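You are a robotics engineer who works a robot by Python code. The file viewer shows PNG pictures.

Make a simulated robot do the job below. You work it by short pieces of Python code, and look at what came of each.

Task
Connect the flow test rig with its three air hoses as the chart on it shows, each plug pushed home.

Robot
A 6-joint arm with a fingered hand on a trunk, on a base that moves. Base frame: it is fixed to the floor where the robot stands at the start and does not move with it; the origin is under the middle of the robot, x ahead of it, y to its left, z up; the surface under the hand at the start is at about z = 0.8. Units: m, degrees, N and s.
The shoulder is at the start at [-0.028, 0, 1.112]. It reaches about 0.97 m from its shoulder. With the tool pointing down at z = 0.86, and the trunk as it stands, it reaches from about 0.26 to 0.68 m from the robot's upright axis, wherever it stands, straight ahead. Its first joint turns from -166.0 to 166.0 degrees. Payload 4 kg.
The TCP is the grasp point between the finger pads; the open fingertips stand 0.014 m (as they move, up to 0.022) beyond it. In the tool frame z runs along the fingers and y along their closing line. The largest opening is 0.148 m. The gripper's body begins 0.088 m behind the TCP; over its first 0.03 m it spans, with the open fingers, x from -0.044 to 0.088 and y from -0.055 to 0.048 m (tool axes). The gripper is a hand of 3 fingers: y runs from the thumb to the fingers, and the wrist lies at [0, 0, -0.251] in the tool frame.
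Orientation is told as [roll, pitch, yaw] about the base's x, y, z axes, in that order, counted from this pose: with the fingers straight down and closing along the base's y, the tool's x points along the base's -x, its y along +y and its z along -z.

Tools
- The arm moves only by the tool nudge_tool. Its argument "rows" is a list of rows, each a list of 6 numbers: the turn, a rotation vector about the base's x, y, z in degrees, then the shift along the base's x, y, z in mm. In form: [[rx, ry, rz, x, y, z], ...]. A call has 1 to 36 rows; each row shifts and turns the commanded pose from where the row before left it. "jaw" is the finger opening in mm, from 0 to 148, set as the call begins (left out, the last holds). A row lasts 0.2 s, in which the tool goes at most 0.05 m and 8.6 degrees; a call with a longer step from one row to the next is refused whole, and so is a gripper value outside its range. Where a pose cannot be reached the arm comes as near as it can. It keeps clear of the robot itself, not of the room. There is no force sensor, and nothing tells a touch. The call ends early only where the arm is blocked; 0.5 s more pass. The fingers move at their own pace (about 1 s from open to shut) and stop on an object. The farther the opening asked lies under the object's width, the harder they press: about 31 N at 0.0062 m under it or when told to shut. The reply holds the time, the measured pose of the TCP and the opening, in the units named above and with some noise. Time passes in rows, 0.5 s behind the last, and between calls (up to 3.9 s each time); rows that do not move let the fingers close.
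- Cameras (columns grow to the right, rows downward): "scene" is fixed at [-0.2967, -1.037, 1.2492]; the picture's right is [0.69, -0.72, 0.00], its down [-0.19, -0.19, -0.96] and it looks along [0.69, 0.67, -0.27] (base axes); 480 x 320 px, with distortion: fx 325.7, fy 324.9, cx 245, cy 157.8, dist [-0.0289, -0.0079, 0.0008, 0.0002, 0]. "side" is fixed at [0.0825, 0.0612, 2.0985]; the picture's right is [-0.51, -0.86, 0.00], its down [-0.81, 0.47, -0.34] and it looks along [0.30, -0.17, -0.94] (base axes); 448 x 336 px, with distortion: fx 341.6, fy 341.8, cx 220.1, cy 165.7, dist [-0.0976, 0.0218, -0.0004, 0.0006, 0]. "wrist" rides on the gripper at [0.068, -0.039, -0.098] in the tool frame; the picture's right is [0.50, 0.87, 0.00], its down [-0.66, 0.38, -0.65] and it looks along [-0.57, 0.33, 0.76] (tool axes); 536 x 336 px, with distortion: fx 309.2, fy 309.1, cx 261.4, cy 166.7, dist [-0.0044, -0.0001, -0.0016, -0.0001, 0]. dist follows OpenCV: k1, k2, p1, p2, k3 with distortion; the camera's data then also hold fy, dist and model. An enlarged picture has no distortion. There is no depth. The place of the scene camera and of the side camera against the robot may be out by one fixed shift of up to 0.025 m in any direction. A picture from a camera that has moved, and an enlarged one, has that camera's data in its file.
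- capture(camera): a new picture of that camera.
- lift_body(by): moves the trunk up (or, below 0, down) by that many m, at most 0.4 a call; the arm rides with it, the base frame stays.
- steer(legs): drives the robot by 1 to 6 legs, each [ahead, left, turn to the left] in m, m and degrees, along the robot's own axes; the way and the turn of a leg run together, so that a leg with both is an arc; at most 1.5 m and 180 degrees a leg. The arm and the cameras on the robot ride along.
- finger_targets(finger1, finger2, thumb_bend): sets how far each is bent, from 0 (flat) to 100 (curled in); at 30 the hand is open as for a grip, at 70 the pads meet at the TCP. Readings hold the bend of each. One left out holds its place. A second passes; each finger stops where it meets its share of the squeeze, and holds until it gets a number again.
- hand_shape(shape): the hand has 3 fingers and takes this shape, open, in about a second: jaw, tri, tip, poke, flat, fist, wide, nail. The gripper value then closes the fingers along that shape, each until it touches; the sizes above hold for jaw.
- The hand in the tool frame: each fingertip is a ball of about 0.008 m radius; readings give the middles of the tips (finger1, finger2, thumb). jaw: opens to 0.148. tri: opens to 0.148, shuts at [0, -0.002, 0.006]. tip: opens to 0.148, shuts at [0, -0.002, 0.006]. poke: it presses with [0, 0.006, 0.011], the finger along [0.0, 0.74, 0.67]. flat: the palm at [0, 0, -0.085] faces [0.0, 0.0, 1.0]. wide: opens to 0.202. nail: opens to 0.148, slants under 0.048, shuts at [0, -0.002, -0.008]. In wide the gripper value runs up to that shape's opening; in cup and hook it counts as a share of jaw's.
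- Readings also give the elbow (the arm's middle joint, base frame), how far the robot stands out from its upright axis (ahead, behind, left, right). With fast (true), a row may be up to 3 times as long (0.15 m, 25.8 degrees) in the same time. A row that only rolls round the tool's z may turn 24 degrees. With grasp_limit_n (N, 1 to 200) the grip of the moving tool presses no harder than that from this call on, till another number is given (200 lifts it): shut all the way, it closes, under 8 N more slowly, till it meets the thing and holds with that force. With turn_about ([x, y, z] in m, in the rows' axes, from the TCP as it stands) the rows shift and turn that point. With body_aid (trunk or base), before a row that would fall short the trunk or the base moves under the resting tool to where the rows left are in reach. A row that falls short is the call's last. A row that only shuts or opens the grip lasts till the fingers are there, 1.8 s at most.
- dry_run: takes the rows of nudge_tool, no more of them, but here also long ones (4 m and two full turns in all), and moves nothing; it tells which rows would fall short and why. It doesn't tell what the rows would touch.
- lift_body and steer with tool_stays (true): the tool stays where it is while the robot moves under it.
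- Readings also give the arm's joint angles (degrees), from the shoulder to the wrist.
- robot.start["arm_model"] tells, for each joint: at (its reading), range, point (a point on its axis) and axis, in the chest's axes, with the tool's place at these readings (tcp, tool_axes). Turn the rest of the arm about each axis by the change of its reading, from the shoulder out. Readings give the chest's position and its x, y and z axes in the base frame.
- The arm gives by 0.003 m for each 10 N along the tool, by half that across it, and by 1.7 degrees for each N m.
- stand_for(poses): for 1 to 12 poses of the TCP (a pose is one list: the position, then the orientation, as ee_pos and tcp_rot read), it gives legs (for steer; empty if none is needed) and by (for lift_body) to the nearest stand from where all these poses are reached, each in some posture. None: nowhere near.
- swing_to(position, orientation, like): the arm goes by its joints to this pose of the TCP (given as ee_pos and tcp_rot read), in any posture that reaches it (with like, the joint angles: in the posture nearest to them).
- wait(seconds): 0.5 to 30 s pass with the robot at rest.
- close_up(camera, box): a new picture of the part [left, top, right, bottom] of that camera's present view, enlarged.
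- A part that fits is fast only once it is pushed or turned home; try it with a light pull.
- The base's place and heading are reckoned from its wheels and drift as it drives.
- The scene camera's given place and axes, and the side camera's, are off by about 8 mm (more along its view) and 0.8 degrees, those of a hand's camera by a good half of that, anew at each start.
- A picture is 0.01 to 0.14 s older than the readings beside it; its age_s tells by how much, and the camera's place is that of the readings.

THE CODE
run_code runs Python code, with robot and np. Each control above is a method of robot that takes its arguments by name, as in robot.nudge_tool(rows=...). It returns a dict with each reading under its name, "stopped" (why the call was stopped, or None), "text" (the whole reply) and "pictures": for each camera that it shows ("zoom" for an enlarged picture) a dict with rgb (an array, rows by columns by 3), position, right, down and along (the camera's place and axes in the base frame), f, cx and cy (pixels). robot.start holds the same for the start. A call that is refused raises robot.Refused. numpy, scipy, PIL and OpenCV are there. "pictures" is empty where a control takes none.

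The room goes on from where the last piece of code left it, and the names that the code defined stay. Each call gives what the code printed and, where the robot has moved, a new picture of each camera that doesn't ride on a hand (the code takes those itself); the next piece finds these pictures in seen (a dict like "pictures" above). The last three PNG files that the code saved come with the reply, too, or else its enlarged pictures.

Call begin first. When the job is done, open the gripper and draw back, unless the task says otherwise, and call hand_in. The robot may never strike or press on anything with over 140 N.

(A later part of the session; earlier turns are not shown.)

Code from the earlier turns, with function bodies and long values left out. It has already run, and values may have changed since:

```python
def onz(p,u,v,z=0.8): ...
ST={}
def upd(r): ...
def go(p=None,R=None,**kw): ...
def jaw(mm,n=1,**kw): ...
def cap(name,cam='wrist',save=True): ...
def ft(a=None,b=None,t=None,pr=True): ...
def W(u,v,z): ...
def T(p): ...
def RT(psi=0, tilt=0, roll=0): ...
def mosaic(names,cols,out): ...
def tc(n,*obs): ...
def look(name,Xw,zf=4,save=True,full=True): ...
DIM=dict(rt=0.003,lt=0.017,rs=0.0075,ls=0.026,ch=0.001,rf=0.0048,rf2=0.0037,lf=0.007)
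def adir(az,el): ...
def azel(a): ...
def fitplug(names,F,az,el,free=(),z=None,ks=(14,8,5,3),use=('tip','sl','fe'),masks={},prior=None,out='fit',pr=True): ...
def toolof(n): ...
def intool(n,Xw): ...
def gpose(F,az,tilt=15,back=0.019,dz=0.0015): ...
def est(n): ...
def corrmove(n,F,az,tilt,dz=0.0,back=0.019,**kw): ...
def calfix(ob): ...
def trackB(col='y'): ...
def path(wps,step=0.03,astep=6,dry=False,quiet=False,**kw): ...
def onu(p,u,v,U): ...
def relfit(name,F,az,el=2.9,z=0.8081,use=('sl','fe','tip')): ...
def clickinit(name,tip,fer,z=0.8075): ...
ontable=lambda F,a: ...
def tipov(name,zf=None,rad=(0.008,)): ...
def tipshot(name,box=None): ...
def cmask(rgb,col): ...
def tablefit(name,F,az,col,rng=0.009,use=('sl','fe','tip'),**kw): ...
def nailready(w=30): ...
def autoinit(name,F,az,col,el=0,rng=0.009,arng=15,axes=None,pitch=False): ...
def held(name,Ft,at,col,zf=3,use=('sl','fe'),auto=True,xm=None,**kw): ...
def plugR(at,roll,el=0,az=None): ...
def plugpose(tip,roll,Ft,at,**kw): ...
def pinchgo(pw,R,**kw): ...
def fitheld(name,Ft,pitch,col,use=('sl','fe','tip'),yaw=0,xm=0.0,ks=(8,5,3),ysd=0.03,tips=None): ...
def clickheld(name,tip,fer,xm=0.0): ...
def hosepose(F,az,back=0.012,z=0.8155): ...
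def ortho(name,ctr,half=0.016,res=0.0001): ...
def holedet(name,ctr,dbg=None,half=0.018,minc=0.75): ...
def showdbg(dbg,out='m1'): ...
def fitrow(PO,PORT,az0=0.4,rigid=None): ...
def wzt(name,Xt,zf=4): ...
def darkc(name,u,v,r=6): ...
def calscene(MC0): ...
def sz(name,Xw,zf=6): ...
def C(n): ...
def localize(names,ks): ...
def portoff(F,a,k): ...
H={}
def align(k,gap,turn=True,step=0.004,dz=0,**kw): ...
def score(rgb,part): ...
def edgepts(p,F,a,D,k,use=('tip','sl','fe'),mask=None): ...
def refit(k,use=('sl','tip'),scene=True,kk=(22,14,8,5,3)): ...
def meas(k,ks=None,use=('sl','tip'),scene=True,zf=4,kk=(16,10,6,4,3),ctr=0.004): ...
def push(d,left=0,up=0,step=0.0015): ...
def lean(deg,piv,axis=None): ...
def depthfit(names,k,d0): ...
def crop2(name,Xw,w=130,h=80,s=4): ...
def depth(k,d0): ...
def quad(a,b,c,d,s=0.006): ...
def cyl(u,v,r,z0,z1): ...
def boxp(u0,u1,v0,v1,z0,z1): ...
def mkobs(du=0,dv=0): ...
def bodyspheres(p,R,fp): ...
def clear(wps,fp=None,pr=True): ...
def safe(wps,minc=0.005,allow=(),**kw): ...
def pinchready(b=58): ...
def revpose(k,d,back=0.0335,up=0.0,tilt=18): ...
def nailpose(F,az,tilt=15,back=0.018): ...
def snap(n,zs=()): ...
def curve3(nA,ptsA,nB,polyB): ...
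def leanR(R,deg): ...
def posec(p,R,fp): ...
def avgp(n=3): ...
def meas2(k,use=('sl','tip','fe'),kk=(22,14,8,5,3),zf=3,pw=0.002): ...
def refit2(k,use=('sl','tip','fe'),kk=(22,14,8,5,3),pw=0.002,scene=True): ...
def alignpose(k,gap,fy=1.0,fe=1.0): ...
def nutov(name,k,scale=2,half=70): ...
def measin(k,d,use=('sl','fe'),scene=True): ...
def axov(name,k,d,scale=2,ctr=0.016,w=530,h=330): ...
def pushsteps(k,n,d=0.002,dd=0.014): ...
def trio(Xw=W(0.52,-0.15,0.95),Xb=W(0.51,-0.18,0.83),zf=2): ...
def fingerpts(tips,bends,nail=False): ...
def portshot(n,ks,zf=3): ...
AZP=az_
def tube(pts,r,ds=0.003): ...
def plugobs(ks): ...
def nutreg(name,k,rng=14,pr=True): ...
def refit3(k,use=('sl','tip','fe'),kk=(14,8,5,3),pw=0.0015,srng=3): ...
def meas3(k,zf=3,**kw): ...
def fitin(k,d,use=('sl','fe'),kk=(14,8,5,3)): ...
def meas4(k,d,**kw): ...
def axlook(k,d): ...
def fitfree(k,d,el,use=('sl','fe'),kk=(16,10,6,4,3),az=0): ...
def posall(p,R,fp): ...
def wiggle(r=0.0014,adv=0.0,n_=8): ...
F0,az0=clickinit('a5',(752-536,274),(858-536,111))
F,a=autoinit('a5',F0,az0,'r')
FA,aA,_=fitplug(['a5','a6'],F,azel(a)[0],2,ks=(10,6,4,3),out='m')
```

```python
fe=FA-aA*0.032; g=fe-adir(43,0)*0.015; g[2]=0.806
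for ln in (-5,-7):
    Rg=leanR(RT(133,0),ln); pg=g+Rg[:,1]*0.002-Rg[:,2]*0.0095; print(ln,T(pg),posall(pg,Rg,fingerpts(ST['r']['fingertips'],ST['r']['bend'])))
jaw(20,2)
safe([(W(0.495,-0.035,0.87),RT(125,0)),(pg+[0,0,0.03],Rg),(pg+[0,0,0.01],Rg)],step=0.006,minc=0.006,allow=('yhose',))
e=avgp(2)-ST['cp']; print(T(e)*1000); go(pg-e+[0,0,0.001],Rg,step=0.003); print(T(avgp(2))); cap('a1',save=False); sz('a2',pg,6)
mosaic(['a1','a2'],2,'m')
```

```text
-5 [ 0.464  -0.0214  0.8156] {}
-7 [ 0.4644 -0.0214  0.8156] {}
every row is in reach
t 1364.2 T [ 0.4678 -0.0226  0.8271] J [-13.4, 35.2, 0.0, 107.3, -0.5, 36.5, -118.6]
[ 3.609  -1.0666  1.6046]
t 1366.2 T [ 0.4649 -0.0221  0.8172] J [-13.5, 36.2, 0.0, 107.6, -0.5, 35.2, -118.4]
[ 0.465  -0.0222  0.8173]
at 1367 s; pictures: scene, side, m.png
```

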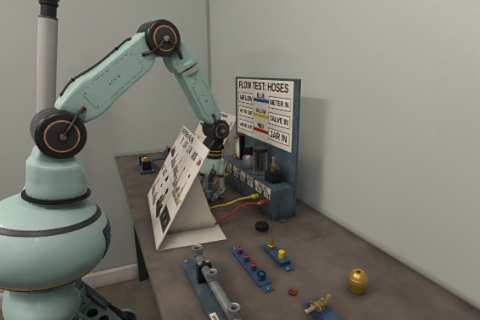

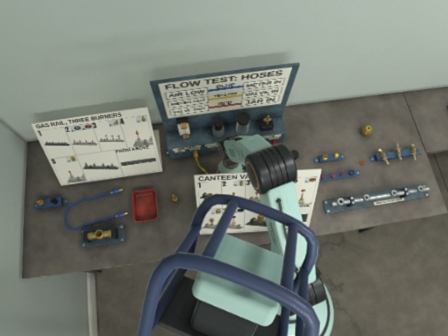

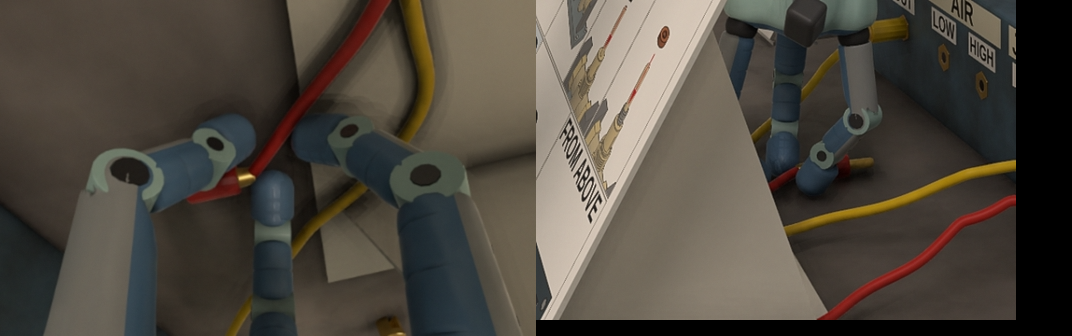

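```python
go(ST['cp']-[0,0,0.0012],None); jaw(0,3,grasp_limit_n=20); print(ST['r']['fingertips'])
safe([(ST['cp']+W(0.012,0,0.022),None)],step=0.004)
upd(robot.wait(seconds=1)); cap('a1',save=False); sz('a2',ST['p'],6); mosaic(['a1','a2'],2,'m')
```

```text
t 1367.7 T [ 0.4642 -0.0226  0.817 ] J [-13.4, 36.3, 0.0, 107.7, -0.5, 34.9, -118.5]
[[0.0099, 0.006, 0.0067], [-0.0079, 0.0065, 0.0065], [0.0005, -0.01, 0.0074]]
every row is in reach
t 1371.0 T [ 0.4755 -0.0194  0.8383] J [-13.4, 34.6, 0.0, 105.6, -0.4, 38.7, -118.6]
at 1372 s; pictures: scene, side, m.png
```

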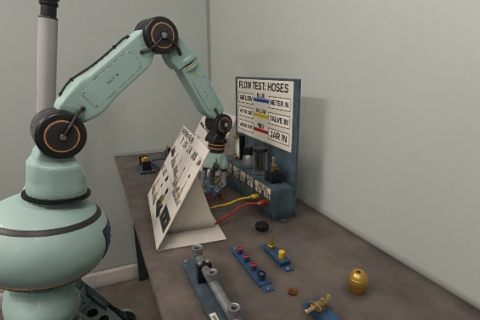

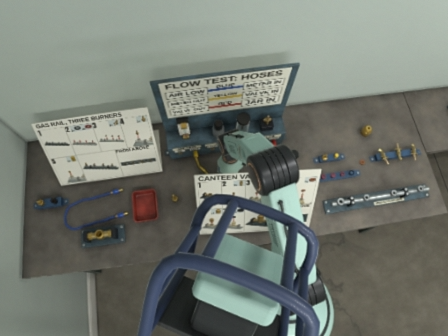

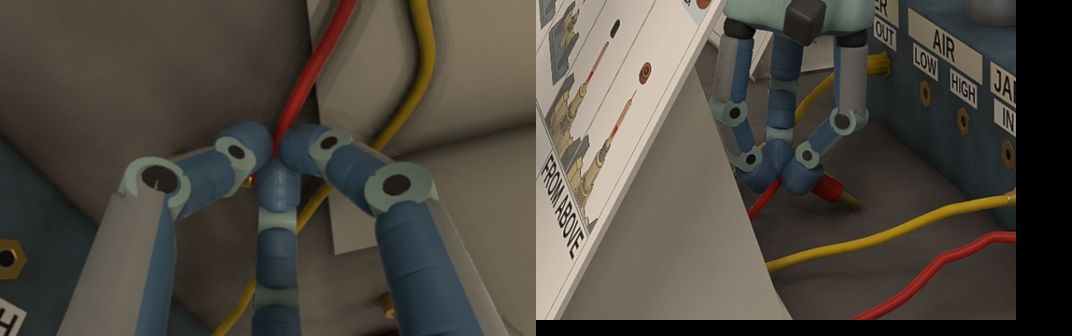

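```python
safe([(ST['cp']+W(0.015,0,0.035),None)],step=0.004)
upd(robot.wait(seconds=1.5)); cap('a1',save=False); sz('a2',ST['p']-[0,0,0.02],6); mosaic(['a1','a2'],2,'m')
```

```text
every row is in reach
t 1374.3 T [ 0.4911 -0.0223  0.8738] J [-12.9, 32.0, 0.0, 102.6, -0.4, 44.3, -119.1]
at 1378 s; pictures: scene, side, m.png
```

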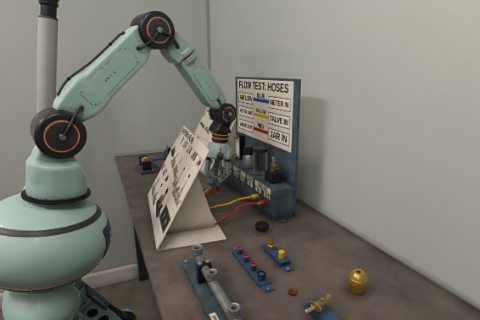

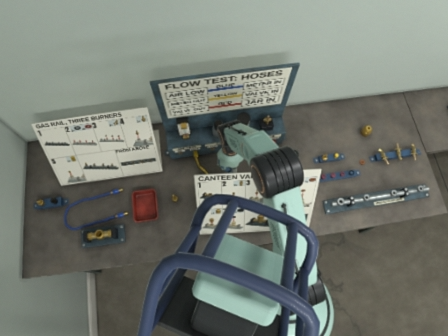

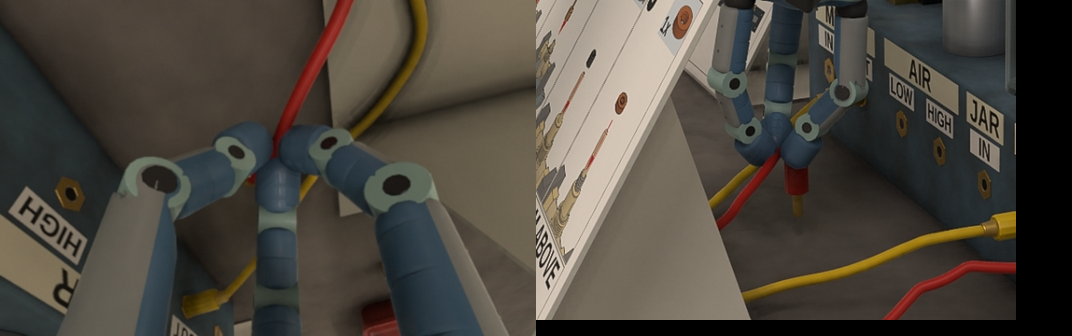

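```python
R=RT(120,0)
safe([(W(0.537,-0.0225,0.876),R)],step=0.005,astep=2,minc=0.004)
upd(robot.wait(seconds=1.5)); cap('a1',save=False); sz('a2',ST['p']-[0,0,0.03],6)
pm=T(avgp(2)); print(pm)
t=T(ST['cp']); z0=t[2]-(pm[2]-0.009-0.848)
hd=np.radians(210); wps=[]
for th in (0,15,30,45,60,72,82):
    s_=0.048*np.sin(np.radians(th)); wps.append((W(t[0]+s_*np.cos(hd),t[1]+s_*np.sin(hd),z0-0.048*(1-np.cos(np.radians(th)))-0.0005*(th>0)),None))
print(T(wps[-1][0])); clear(wps); mosaic(['a1','a2'],2,'m')
```

```text
clearance mm {'rig': (22, 'finger')}
every row is in reach
t 1382.5 T [ 0.5378 -0.0234  0.879 ] J [-12.4, 33.1, 0.0, 98.6, -2.6, 40.4, -105.2]
[ 0.5377 -0.0235  0.879 ]
[ 0.4958 -0.0463  0.8122]
clearance mm {'rig': (20, 'finger')}
at 1385 s; pictures: scene, side, m.png
```

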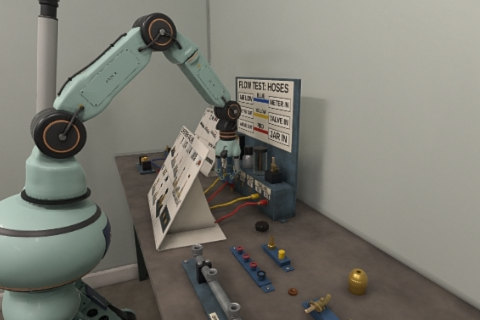

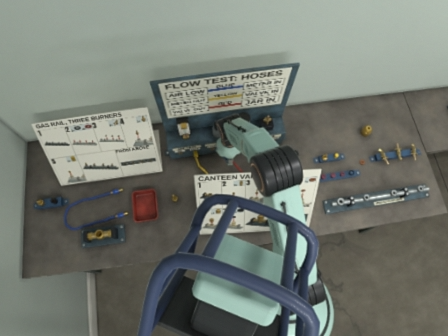

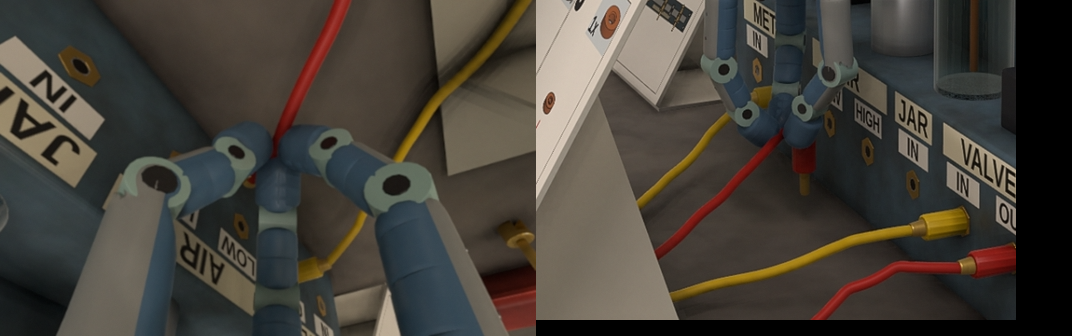

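```python
import inspect
trio(W(0.52,-0.05,0.9),W(0.53,-0.03,0.83))
```

```text
at 1386 s; pictures: scene, side, m.png
```

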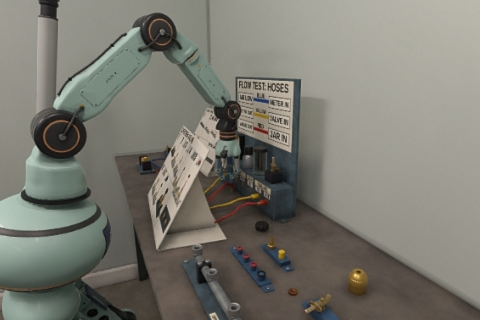

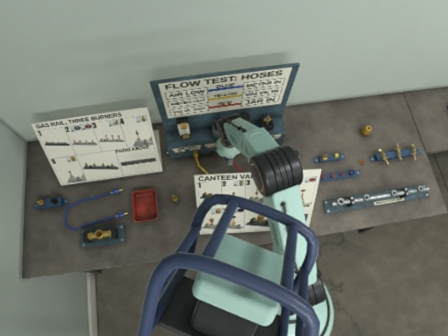

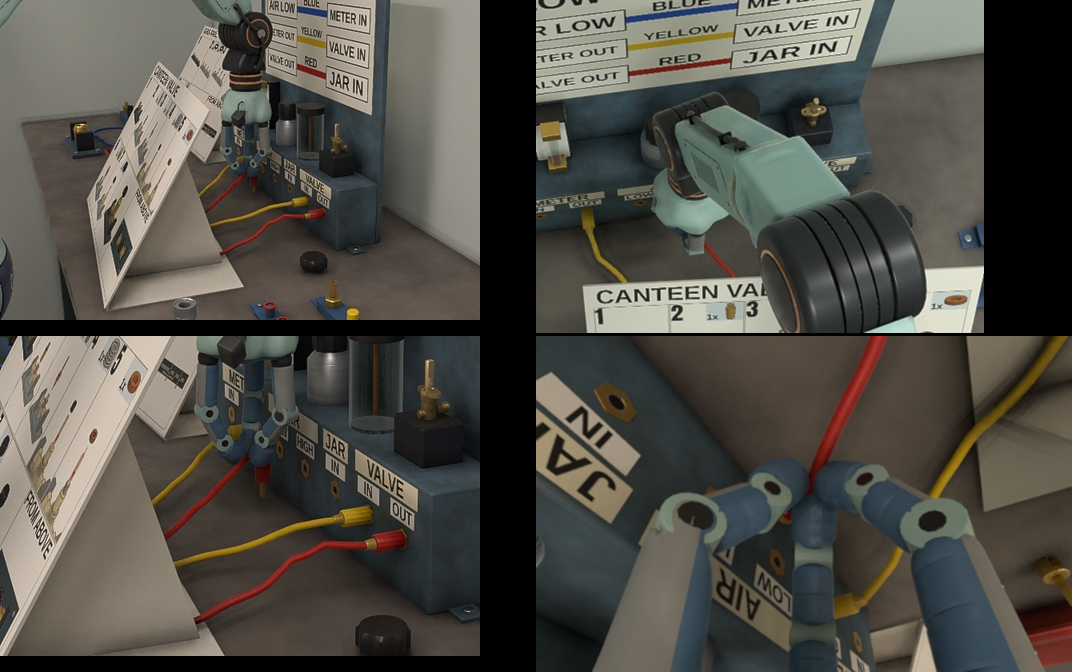

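```python
path(wps[:4],step=0.006)
sz('b1',W(0.53,-0.03,0.83),5); cap('b2',save=False)
path(wps[4:],step=0.004)
upd(robot.wait(seconds=0.5))
sz('b3',W(0.52,-0.03,0.83),5); cap('b4',save=False)
mosaic(['b1','b2','b3','b4'],2,'m')
```

```text
t 1389.3 T [ 0.51   -0.0393  0.8424] J [-11.0, 33.7, 0.0, 105.9, -2.8, 32.3, -106.2]
t 1391.7 T [ 0.497  -0.0467  0.8162] J [-10.4, 35.9, 0.0, 108.1, -3.1, 28.0, -106.4]
at 1392 s; pictures: scene, side, m.png
```

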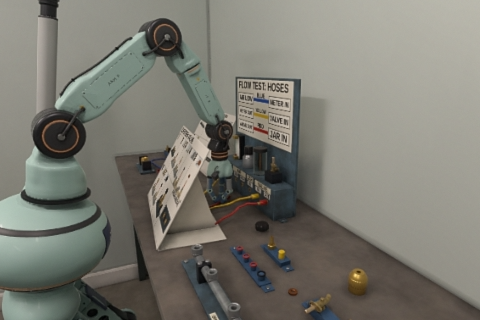

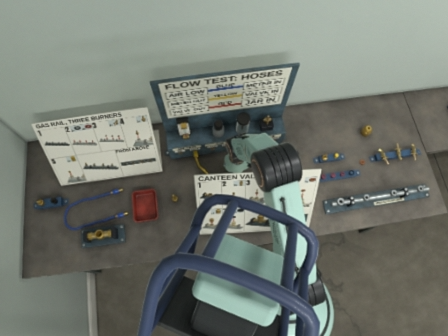

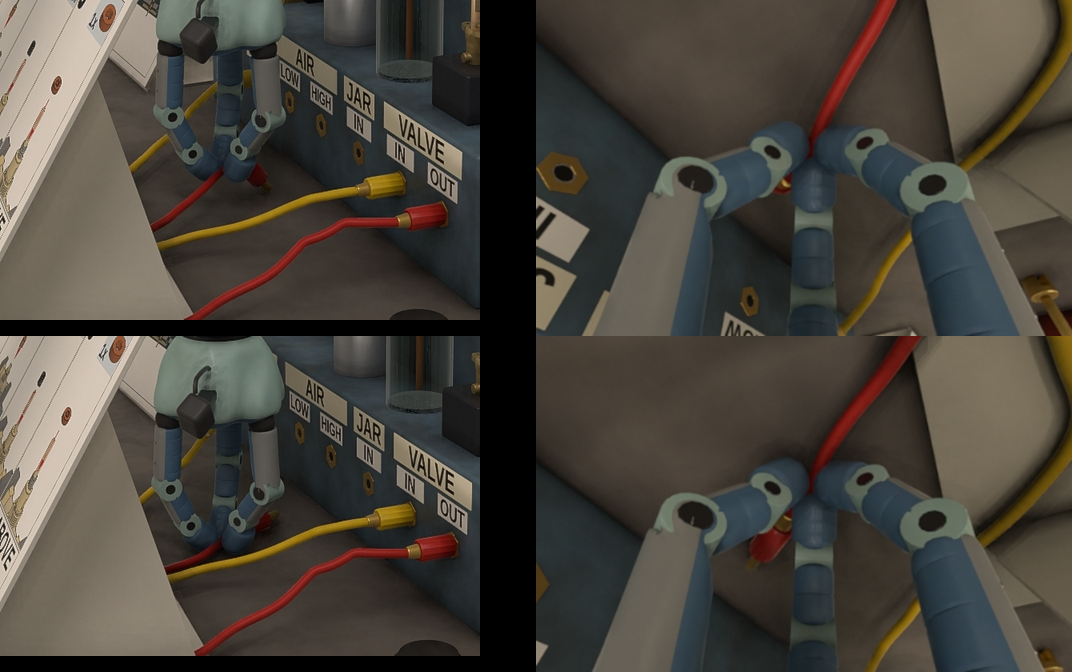

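```python
jaw(5,3,grasp_limit_n=3); jaw(11,3); jaw(18,3)
upd(robot.wait(seconds=0.5))
print(ST['r']['fingertips'],ST['r']['gripper_width'])
look('h0',W(0.52,-0.03,0.808),3,save=False); sz('h1',W(0.52,-0.03,0.81),6)
mosaic(['h0_f','h0','h1'],2,'m')
```

```text
[[0.0143, 0.0085, 0.006], [-0.0156, 0.0083, 0.0058], [0.0001, -0.0167, 0.0053]] 0.0183
at 1397 s; pictures: scene, side, m.png
```

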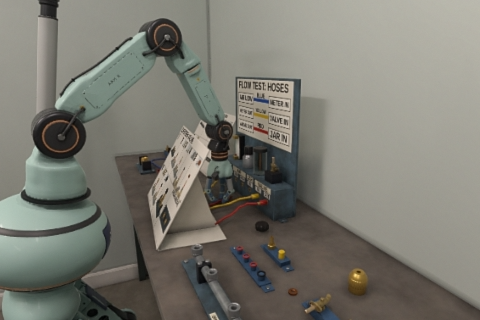

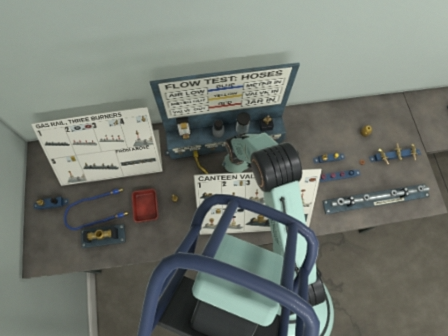

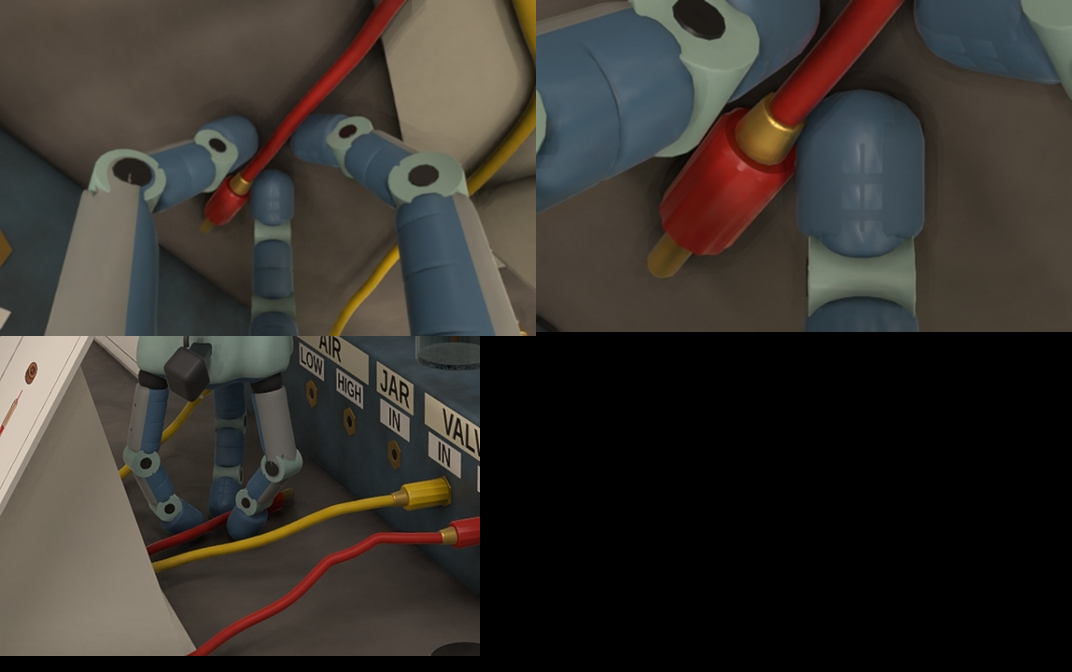

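```python
F0,az0=clickinit('h0',(662-536,270),(790-536,108))
print(T(F0),az0)
F,a,_=fitplug(['h0'],F0,az0,0,use=('sl','fe','tip'),prior=lambda F,a:ontable(F,a)+[a[2]/0.01],ks=(10,6,4,3))
tp,tR=toolof('h0'); print('in tool',(tR.T@(F-tp)*1000).round(1),(tR.T@a).round(3),'tcp',T(tp),'cmd',T(ST['cp']))
print(DIM)
p_,R_=hosepose(F,azel(a)[0],back=0.012); print(T(p_))
```

```text
[ 0.5436 -0.0267  0.8075] 28.672082319054283
F [ 0.5444 -0.0271  0.8074] az,el [29.52 -3.  ] med 0.42 {}
in tool [-49.3  -5.1   7.9] [-0.999 -0.008  0.051] tcp [ 0.4991 -0.0473  0.8153] cmd [ 0.4958 -0.0463  0.8122]
{'rt': 0.003, 'lt': 0.016, 'rs': 0.0074, 'ls': 0.025, 'ch': 0.001, 'rf': 0.0046, 'rf2': 0.0036, 'lf': 0.007}
[ 0.5051 -0.047   0.8155]
at 1397 s; pictures: fit.png
```

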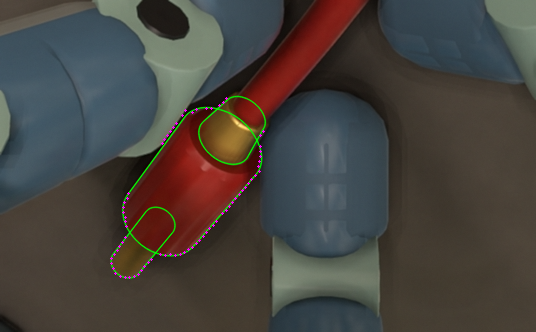

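```python
p_,R_=hosepose(F,azel(a)[0],back=0.0115)
e=avgp(2)-ST['cp']; print(T(e))
go(p_-e,R_,step=0.003)
upd(robot.wait(seconds=0.5)); wzt('g0',[-0.03,0,0.008],3)
jaw(0,3,grasp_limit_n=20); upd(robot.wait(seconds=0.5)); print(ST['r']['fingertips'],ST['r']['gripper_width'])
wzt('g1',[-0.03,0,0.008],3)
go(ST['cp']+[0,0,0.02],None,step=0.004); upd(robot.wait(seconds=1))
wzt('g2',[-0.03,0,0.008],3); sz('g3',W(0.52,-0.03,0.82),6)
mosaic(['g0','g1','g2','g3'],2,'m')
```

```text
[ 0.0017 -0.      0.0029]
t 1398.8 T [ 0.507  -0.0461  0.8155] J [-10.2, 36.6, 0.0, 106.4, -2.9, 29.0, -106.4]
[[0.0083, 0.0058, 0.0069], [-0.0023, 0.0058, 0.005], [-0.0009, -0.0093, 0.0073]] 0.0
t 1402.8 T [ 0.5049 -0.0465  0.8345] J [-10.3, 34.2, 0.0, 106.9, -2.8, 30.9, -106.4]
at 1404 s; pictures: scene, side, m.png
```

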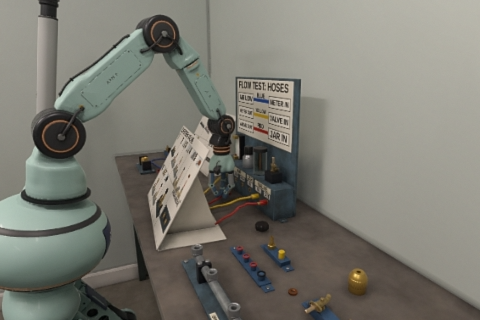

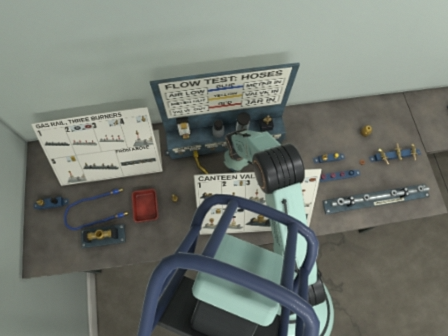

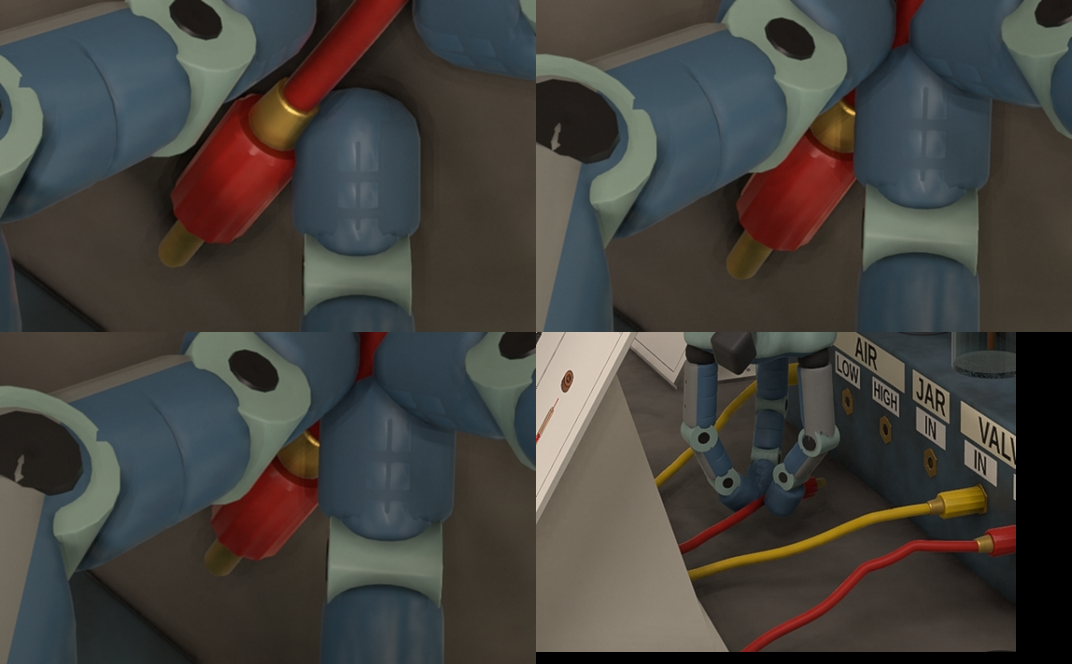

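```python
go(ST['cp']+[0,0,0.022],None,step=0.004); upd(robot.wait(seconds=1))
wzt('h0',[-0.03,0,0.012],3); sz('h1',W(0.52,-0.03,0.84),6)
print(ST['r']['fingertips'],ST['r']['gripper_width'])
mosaic(['g2','g3','h0','h1'],2,'m')
```

```text
t 1405.3 T [ 0.5054 -0.0476  0.8554] J [-10.3, 31.6, 0.0, 107.1, -2.6, 33.3, -106.6]
[[0.0083, 0.0058, 0.0069], [-0.0023, 0.0058, 0.005], [-0.0009, -0.0093, 0.0073]] 0.0
at 1406 s; pictures: scene, side, m.png
```

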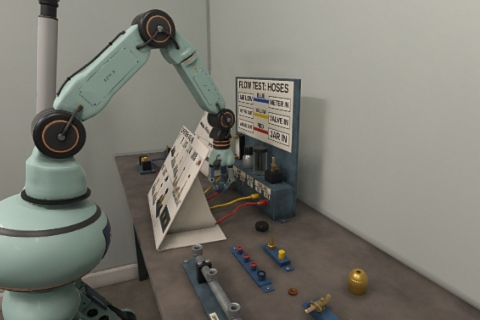

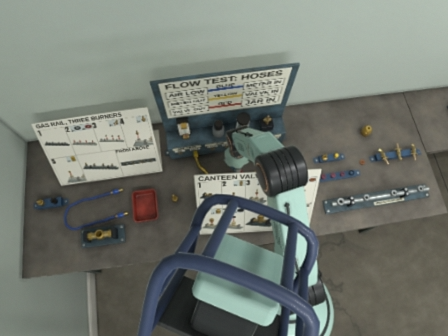

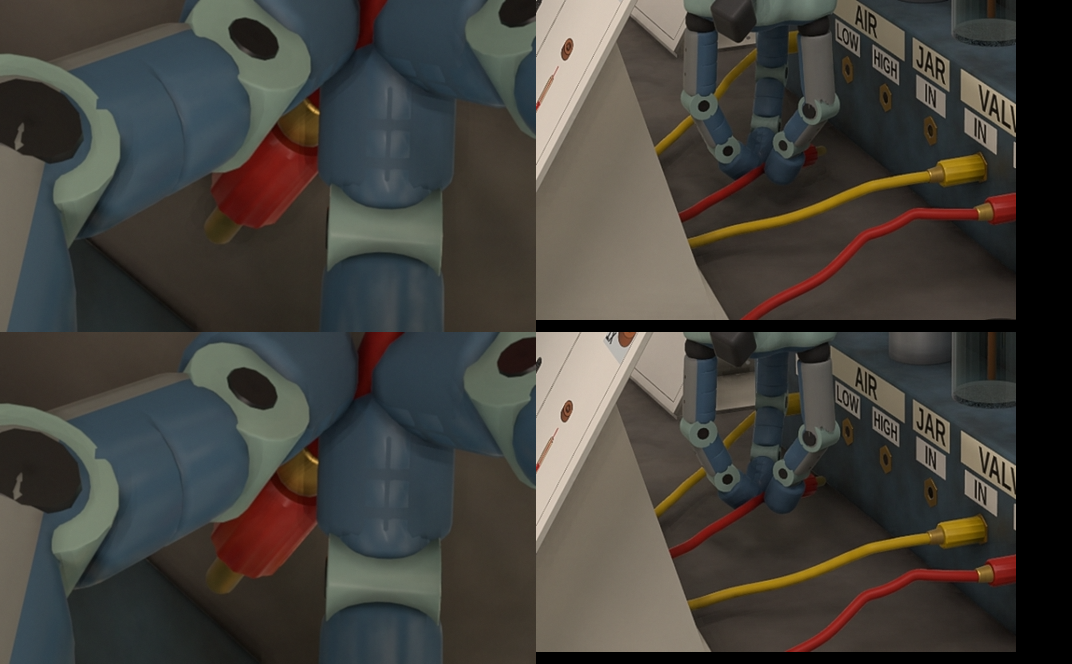

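```python
tp,tR=toolof('h0')
F0=tp+tR@np.array([-0.043,-0.002,0.016]); 
F,a,_=fitplug(['h0','h1'],F0,29,-14,use=('sl','tip'),ks=(22,14,8,5,3))
H.update(F=tR.T@(F-tp),a=tR.T@a,Fw=F,aw=a); print(H['F'],H['a'])
```

```text
F [ 0.5412 -0.0318  0.8447] az,el [14.23 -4.89] med 0.65 {}
[-0.0398 -0.0035  0.011 ] [-0.9617 -0.2609  0.0839]
at 1406 s; pictures: fit.png
```

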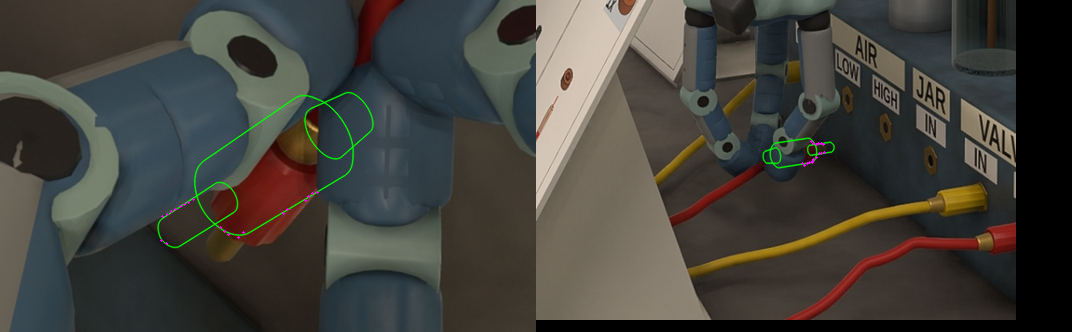

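```python
tip=tc('tip',('h0',220,249),('h1',287,148))
fer=tp+tR@np.array([-0.0115,-0.002,0.009]); a0=(tip-fer); print(np.linalg.norm(a0)); a0/=np.linalg.norm(a0); print(azel(a0))
F0=fer+a0*0.032
F,a,_=fitplug(['h0'],F0,*azel(a0),use=('sl','tip'),ks=(8,5,3),prior=lambda F_,a_:(F_-a_*0.032-fer)/0.002)
H.update(F=tR.T@(F-tp),a=tR.T@a,Fw=F,aw=a); print(H['F'],H['a'])
```

```text
tip [ 0.5562 -0.0135  0.8372] [0.0006, 0.0006]
0.05174364295815264
(np.float64(37.4411351949591), np.float64(-10.615334721429058))
F [ 0.5416 -0.0241  0.8411] az,el [35.07 -8.28] med 0.5 {}
[-0.044   0.003   0.0146] [-0.9848  0.0976  0.1435]
at 1406 s; pictures: fit.png
```

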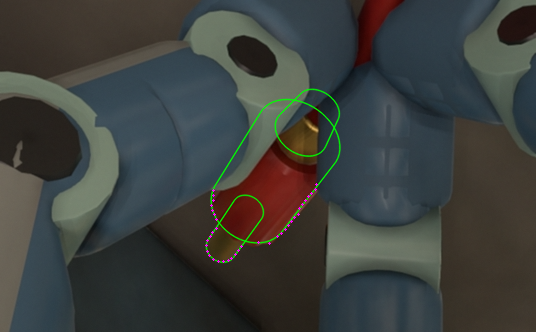

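```python
p1,R1=alignpose(5,0.022)
print(T(p1),T(R1[:,2]),T(R1[:,1]))
w=[(ST['cp']+[0,0,0.008],None),(p1+[0,0,0.004],R1),(p1,R1)]
print(clear(w)); safe(w,step=0.008,astep=4)
meas3(5)
```

```text
[ 0.5081 -0.0915  0.858 ] [ 0.1439  0.0021 -0.9896] [0.0814 0.9966 0.0139]
clearance mm {'yhose': (15, 'finger')}
{'sign': (np.float64(0.027174844096805935), 'wrist'), 'gas': (np.float64(0.2491368175841822), 'finger'), 'rig': (np.float64(0.039919965078374246), 'finger'), 'chart': (np.float64(0.10786652329006749), 'wrist'), 'shelf': (np.float64(0.05000529927178775), 'finger'), 'wall': (np.float64(0.21870555442352801), 'wrist'), 'small': (np.float64(0.1565794592789904), 'finger'), 'plugs': (np.float64(0.05440709514174383), 'finger'), 'yhose': (np.float64(0.015422155881696745), 'finger'), 'knob': (np.float64(0.15034801660064503), 'finger')}
clearance mm {'yhose': (15, 'finger')}
every row is in reach
t 1408.8 T [ 0.5106 -0.092   0.8596] J [-5.3, 27.7, 0.0, 115.2, -3.6, 20.5, -76.3]
h0 shift [0.21 3.2  1.8 ]
h1 shift [ 0.16 -0.8  -0.6 ]
in tool [-44.6   3.7  14.4] [-0.985  0.099  0.144] [[0.0083, 0.0058, 0.0069], [-0.0007, 0.006, 0.0047], [-0.0009, -0.0093, 0.0073]] [69.0, 72.0, 70.0]
gap 20.4 mm; tip off axis: left 0.86 up 1.74 mm; az 0.3 el 0.1
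at 1409 s; pictures: scene, side, m1.png, m.png
```

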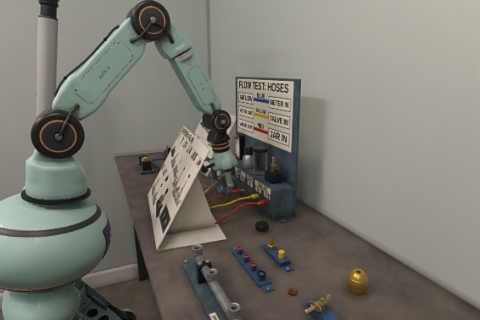

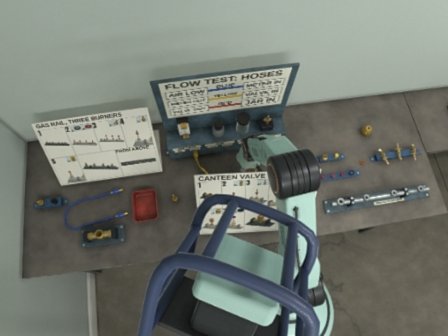

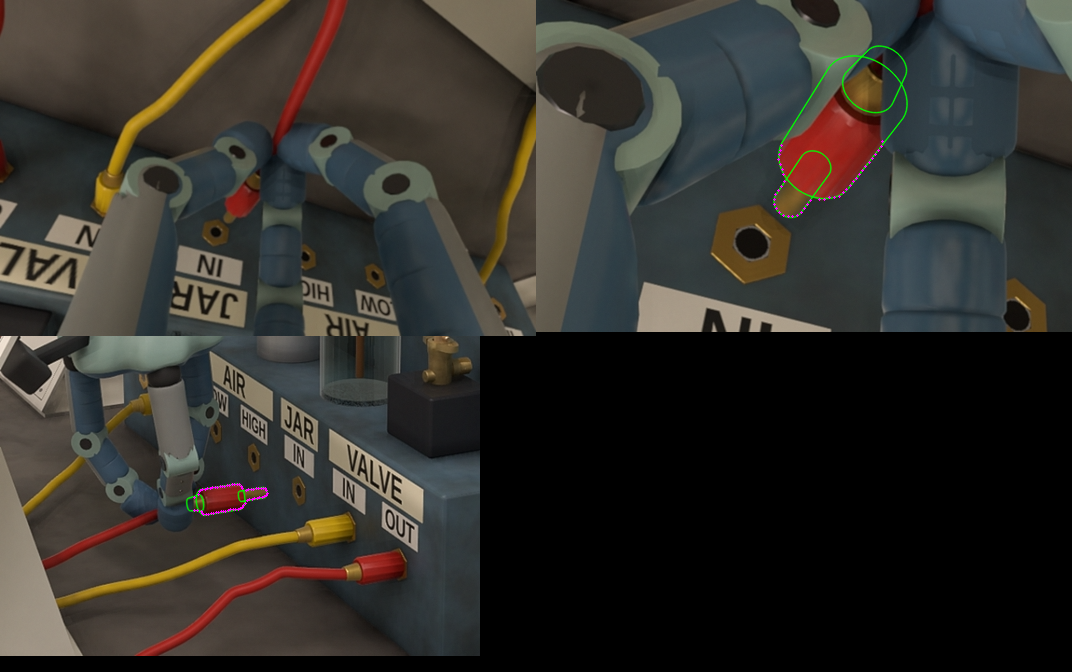

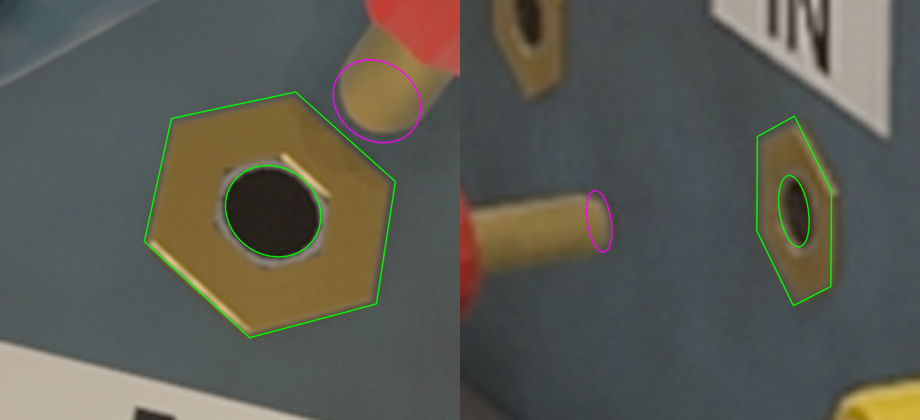

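```python
p1,R1=alignpose(5,0.008); go(p1,R1,step=0.004); meas3(5)
p1,R1=alignpose(5,0.002,0,0); go(p1,R1,step=0.003); meas3(5)
```

```text
t 1410.7 T [ 0.5235 -0.0924  0.8581] J [-5.2, 29.1, 0.0, 112.4, -3.5, 21.9, -76.1]
h0 shift [0.22 7.   2.2 ]
h1 shift [ 0.17 -1.   -0.2 ]
in tool [-40.4   1.4  10. ] [-0.943  0.276  0.187] [[0.0083, 0.0058, 0.0069], [0.001, 0.0063, 0.003], [-0.0009, -0.0093, 0.0073]] [69.0, 73.0, 70.0]
gap 13.1 mm; tip off axis: left 1.54 up 3.03 mm; az 10.0 el -2.5
t 1412.3 T [ 0.5341 -0.0956  0.8538] J [-4.8, 30.5, 0.0, 110.3, -3.1, 22.7, -76.9]
h0 shift [0.19 1.6  2.2 ]
h1 shift [ 0.16 -1.   -0.4 ]
in tool [-39.8   2.    8.4] [-0.962  0.24   0.13 ] [[0.0083, 0.0058, 0.0069], [0.001, 0.0063, 0.003], [-0.0009, -0.0093, 0.0073]] [69.0, 73.0, 70.0]
gap 2.7 mm; tip off axis: left -1.77 up 1.71 mm; az 7.9 el 0.8
at 1413 s; pictures: scene, side, m1.png, m.png
```

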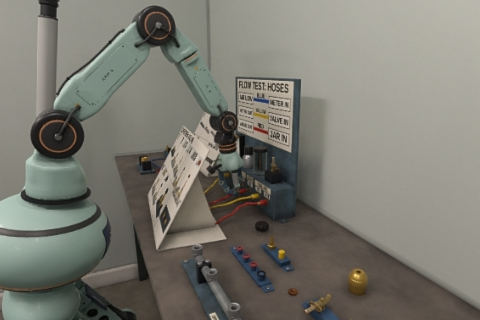

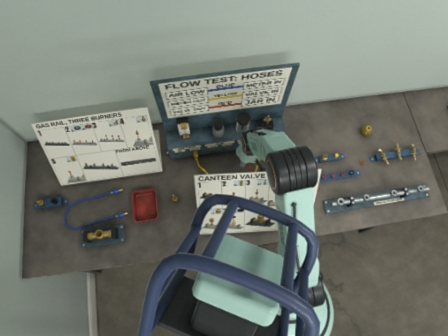

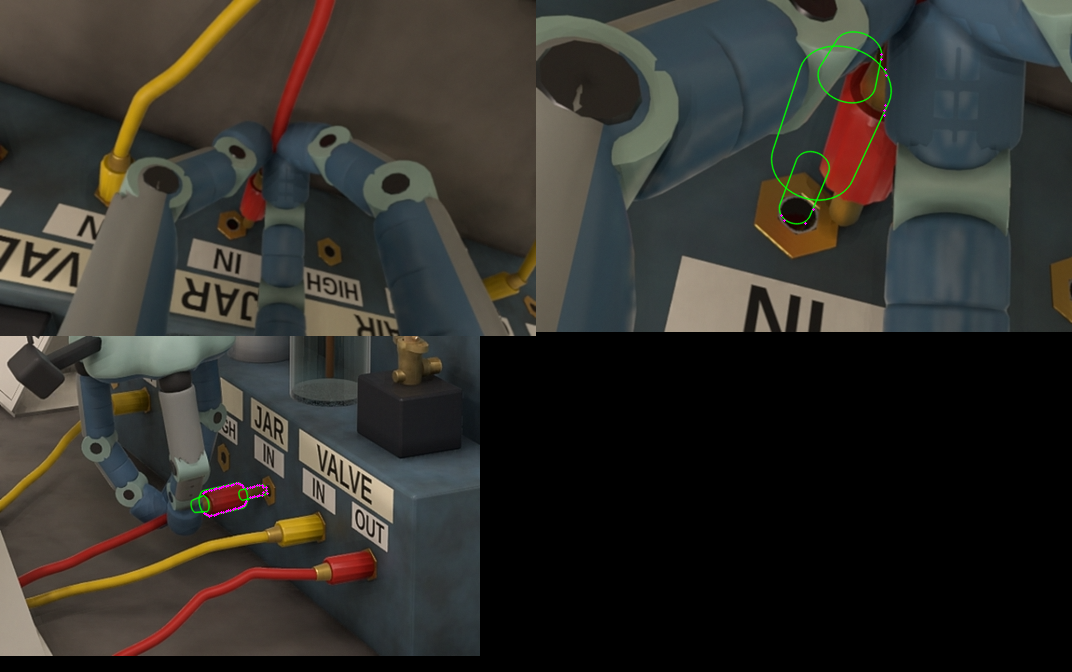

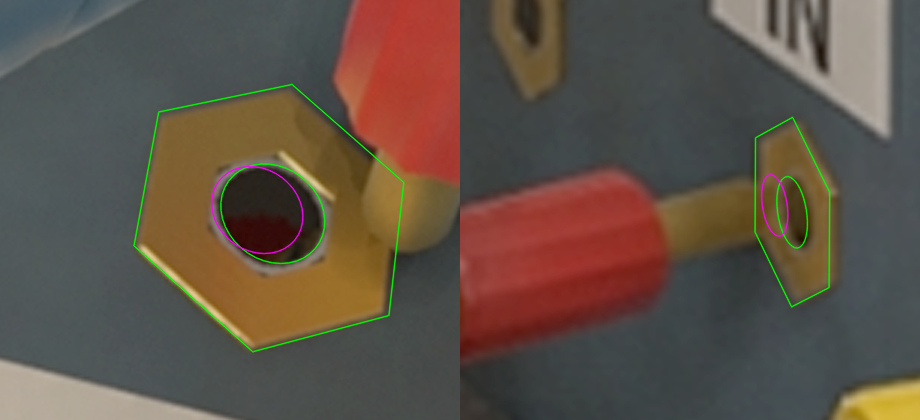

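```python
push(-0.010,step=0.003)
upd(robot.wait(seconds=0.5)); wzt('h0',[-0.042,0.008,0.014],3); tp,tR=toolof('h0'); sz('h1',tp+tR@np.array([-0.042,0.008,0.014]))
print(ST['r']['fingertips'],ST['r']['bend'])
mosaic(['h0','h1'],2,'m')
```

```text
t 1414.0 T [ 0.5256 -0.0937  0.8541] J [-5.0, 29.7, 0.0, 112.2, -3.4, 21.4, -76.4]
[[0.0083, 0.0058, 0.0069], [0.001, 0.0063, 0.003], [-0.0009, -0.0093, 0.0073]] [69.0, 73.0, 70.0]
at 1415 s; pictures: scene, side, m.png
```

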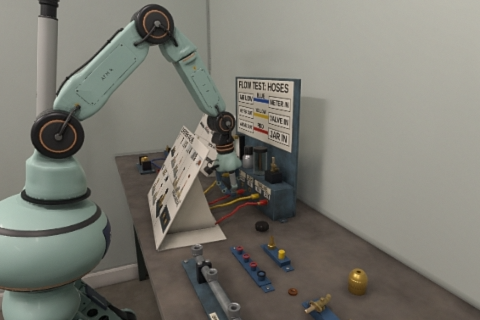

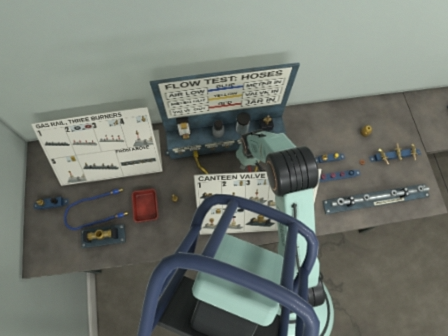

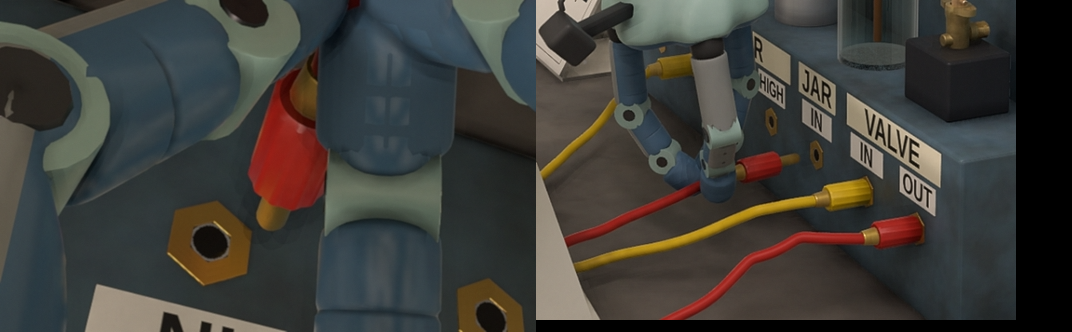

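```python
nutreg('h0',5); nutreg('h1',5,3)
tip=tc('tip',('h0',269,218),('h1',798-536,159))
fer=tp+tR@np.array([-0.0125,0.0,0.010]); a0=(tip-fer); print(np.linalg.norm(a0)); a0/=np.linalg.norm(a0); print(azel(a0))
F0=tip-a0*0.016
F,a,_=fitplug(['h0','h1'],F0,*azel(a0),use=('sl','tip'),ks=(8,5,3))
H.update(F=tR.T@(F-tp),a=tR.T@a,Fw=F,aw=a); print(H['F'],H['a'],'ferrule end',H['F']-H['a']*0.032); portoff(F,a,5)
```

```text
h0 shift [0.23 0.8  3.2 ]
h1 shift [ 0.17 -1.   -0.2 ]
tip [ 0.5861 -0.084   0.8463] [0.0002, 0.0002]
0.04883861246332239
(np.float64(14.544277512169932), np.float64(-0.23015170144791097))
F [ 0.5693 -0.0876  0.8475] az,el [12.81  0.41] med 0.52 {}
[-0.0419  0.0113  0.0135] [-0.9413  0.3084  0.1372] ferrule end [-0.0118  0.0015  0.0091]
gap 7.9 mm; tip off axis: left 9.18 up -3.40 mm; az 12.0 el 0.4
at 1415 s; pictures: fit.png
```

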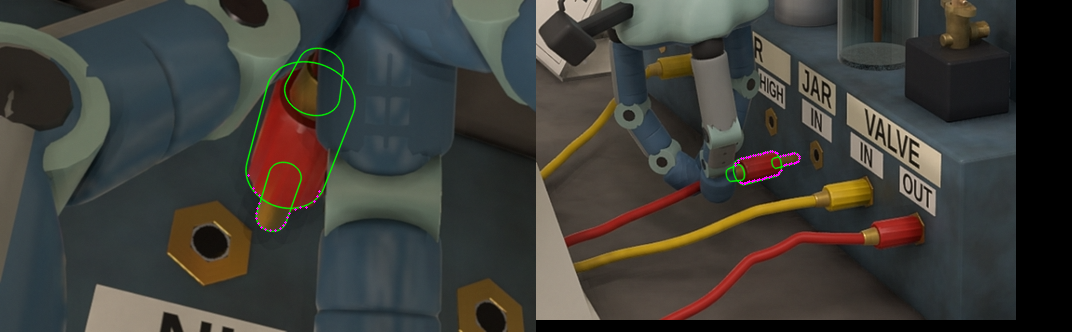

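```python
p1,R1=alignpose(5,0.008); safe([(p1,R1)],step=0.003,astep=3); meas3(5,kk=(8,5,3),use=('sl','tip'))
```

```text
clearance mm {'yhose': (13, 'finger')}
every row is in reach
t 1415.6 T [ 0.5226 -0.09    0.8601] J [-6.3, 29.4, 0.0, 111.6, -8.3, 23.6, -59.0]
h0 shift [0.19 6.4  0.2 ]
h1 shift [ 0.17 -1.   -0.2 ]
in tool [-43.4  12.   13.5] [-0.95   0.283  0.132] [[0.0083, 0.0058, 0.0069], [0.001, 0.0063, 0.003], [-0.0009, -0.0093, 0.0073]] [69.0, 73.0, 70.0]
gap 7.2 mm; tip off axis: left 0.69 up 1.15 mm; az -1.2 el 0.1
at 1416 s; pictures: scene, side, m1.png, m.png
```

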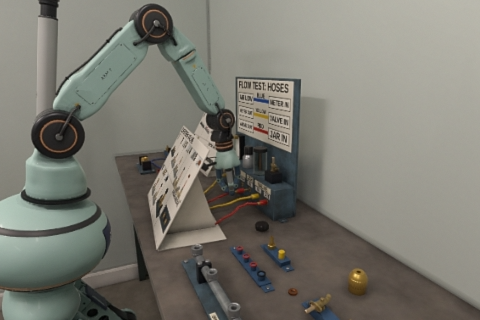

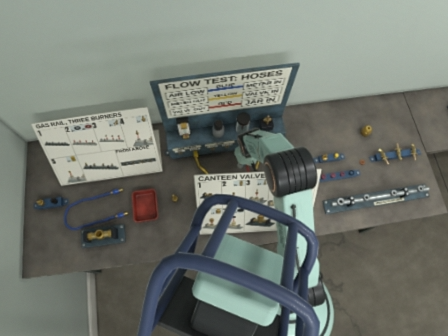

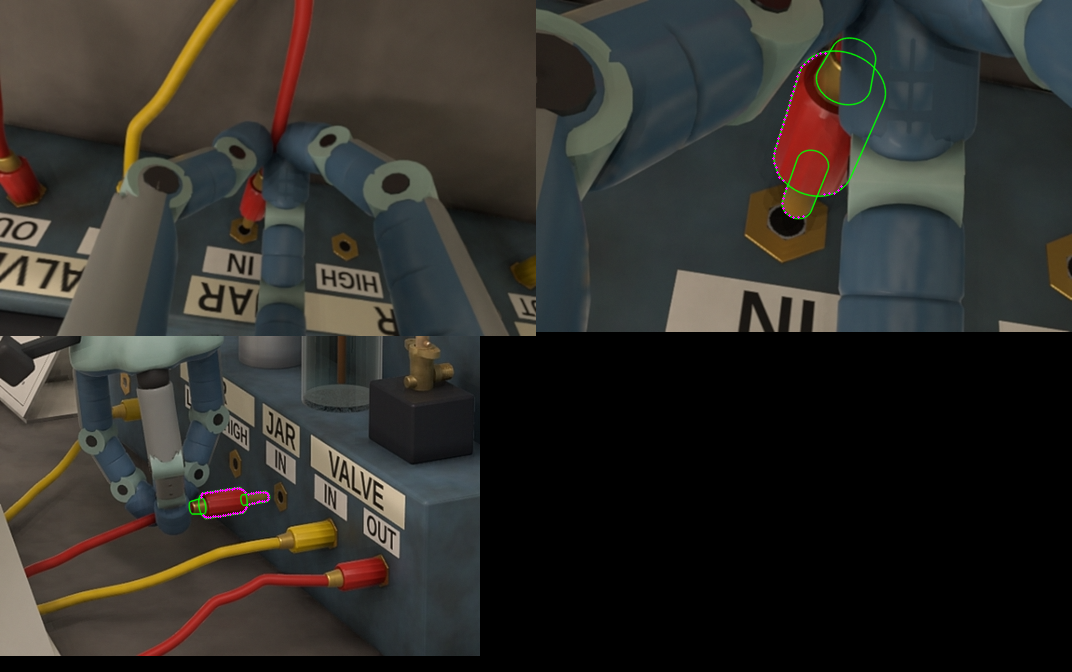

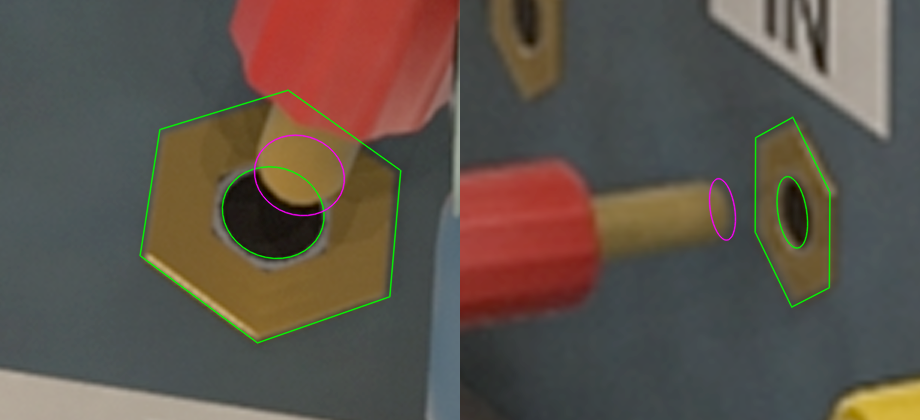

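```python
p1,R1=alignpose(5,0.0018,0,0); go(p1,R1,step=0.002); meas3(5,kk=(8,5,3),use=('sl','tip'))
```

```text
t 1417.0 T [ 0.5314 -0.0929  0.8576] J [-6.1, 30.1, 0.0, 110.1, -7.9, 24.3, -59.8]
h0 shift [0.16 7.   1.2 ]
h1 shift [ 0.15 -0.8  -0.4 ]
in tool [-42.9  11.5  13.1] [-0.951  0.278  0.134] [[0.0083, 0.0058, 0.0069], [0.001, 0.0063, 0.003], [-0.0009, -0.0093, 0.0073]] [69.0, 73.0, 70.0]
gap -0.2 mm; tip off axis: left -0.65 up 0.10 mm; az -1.5 el 0.0
at 1418 s; pictures: scene, side, m1.png, m.png
```

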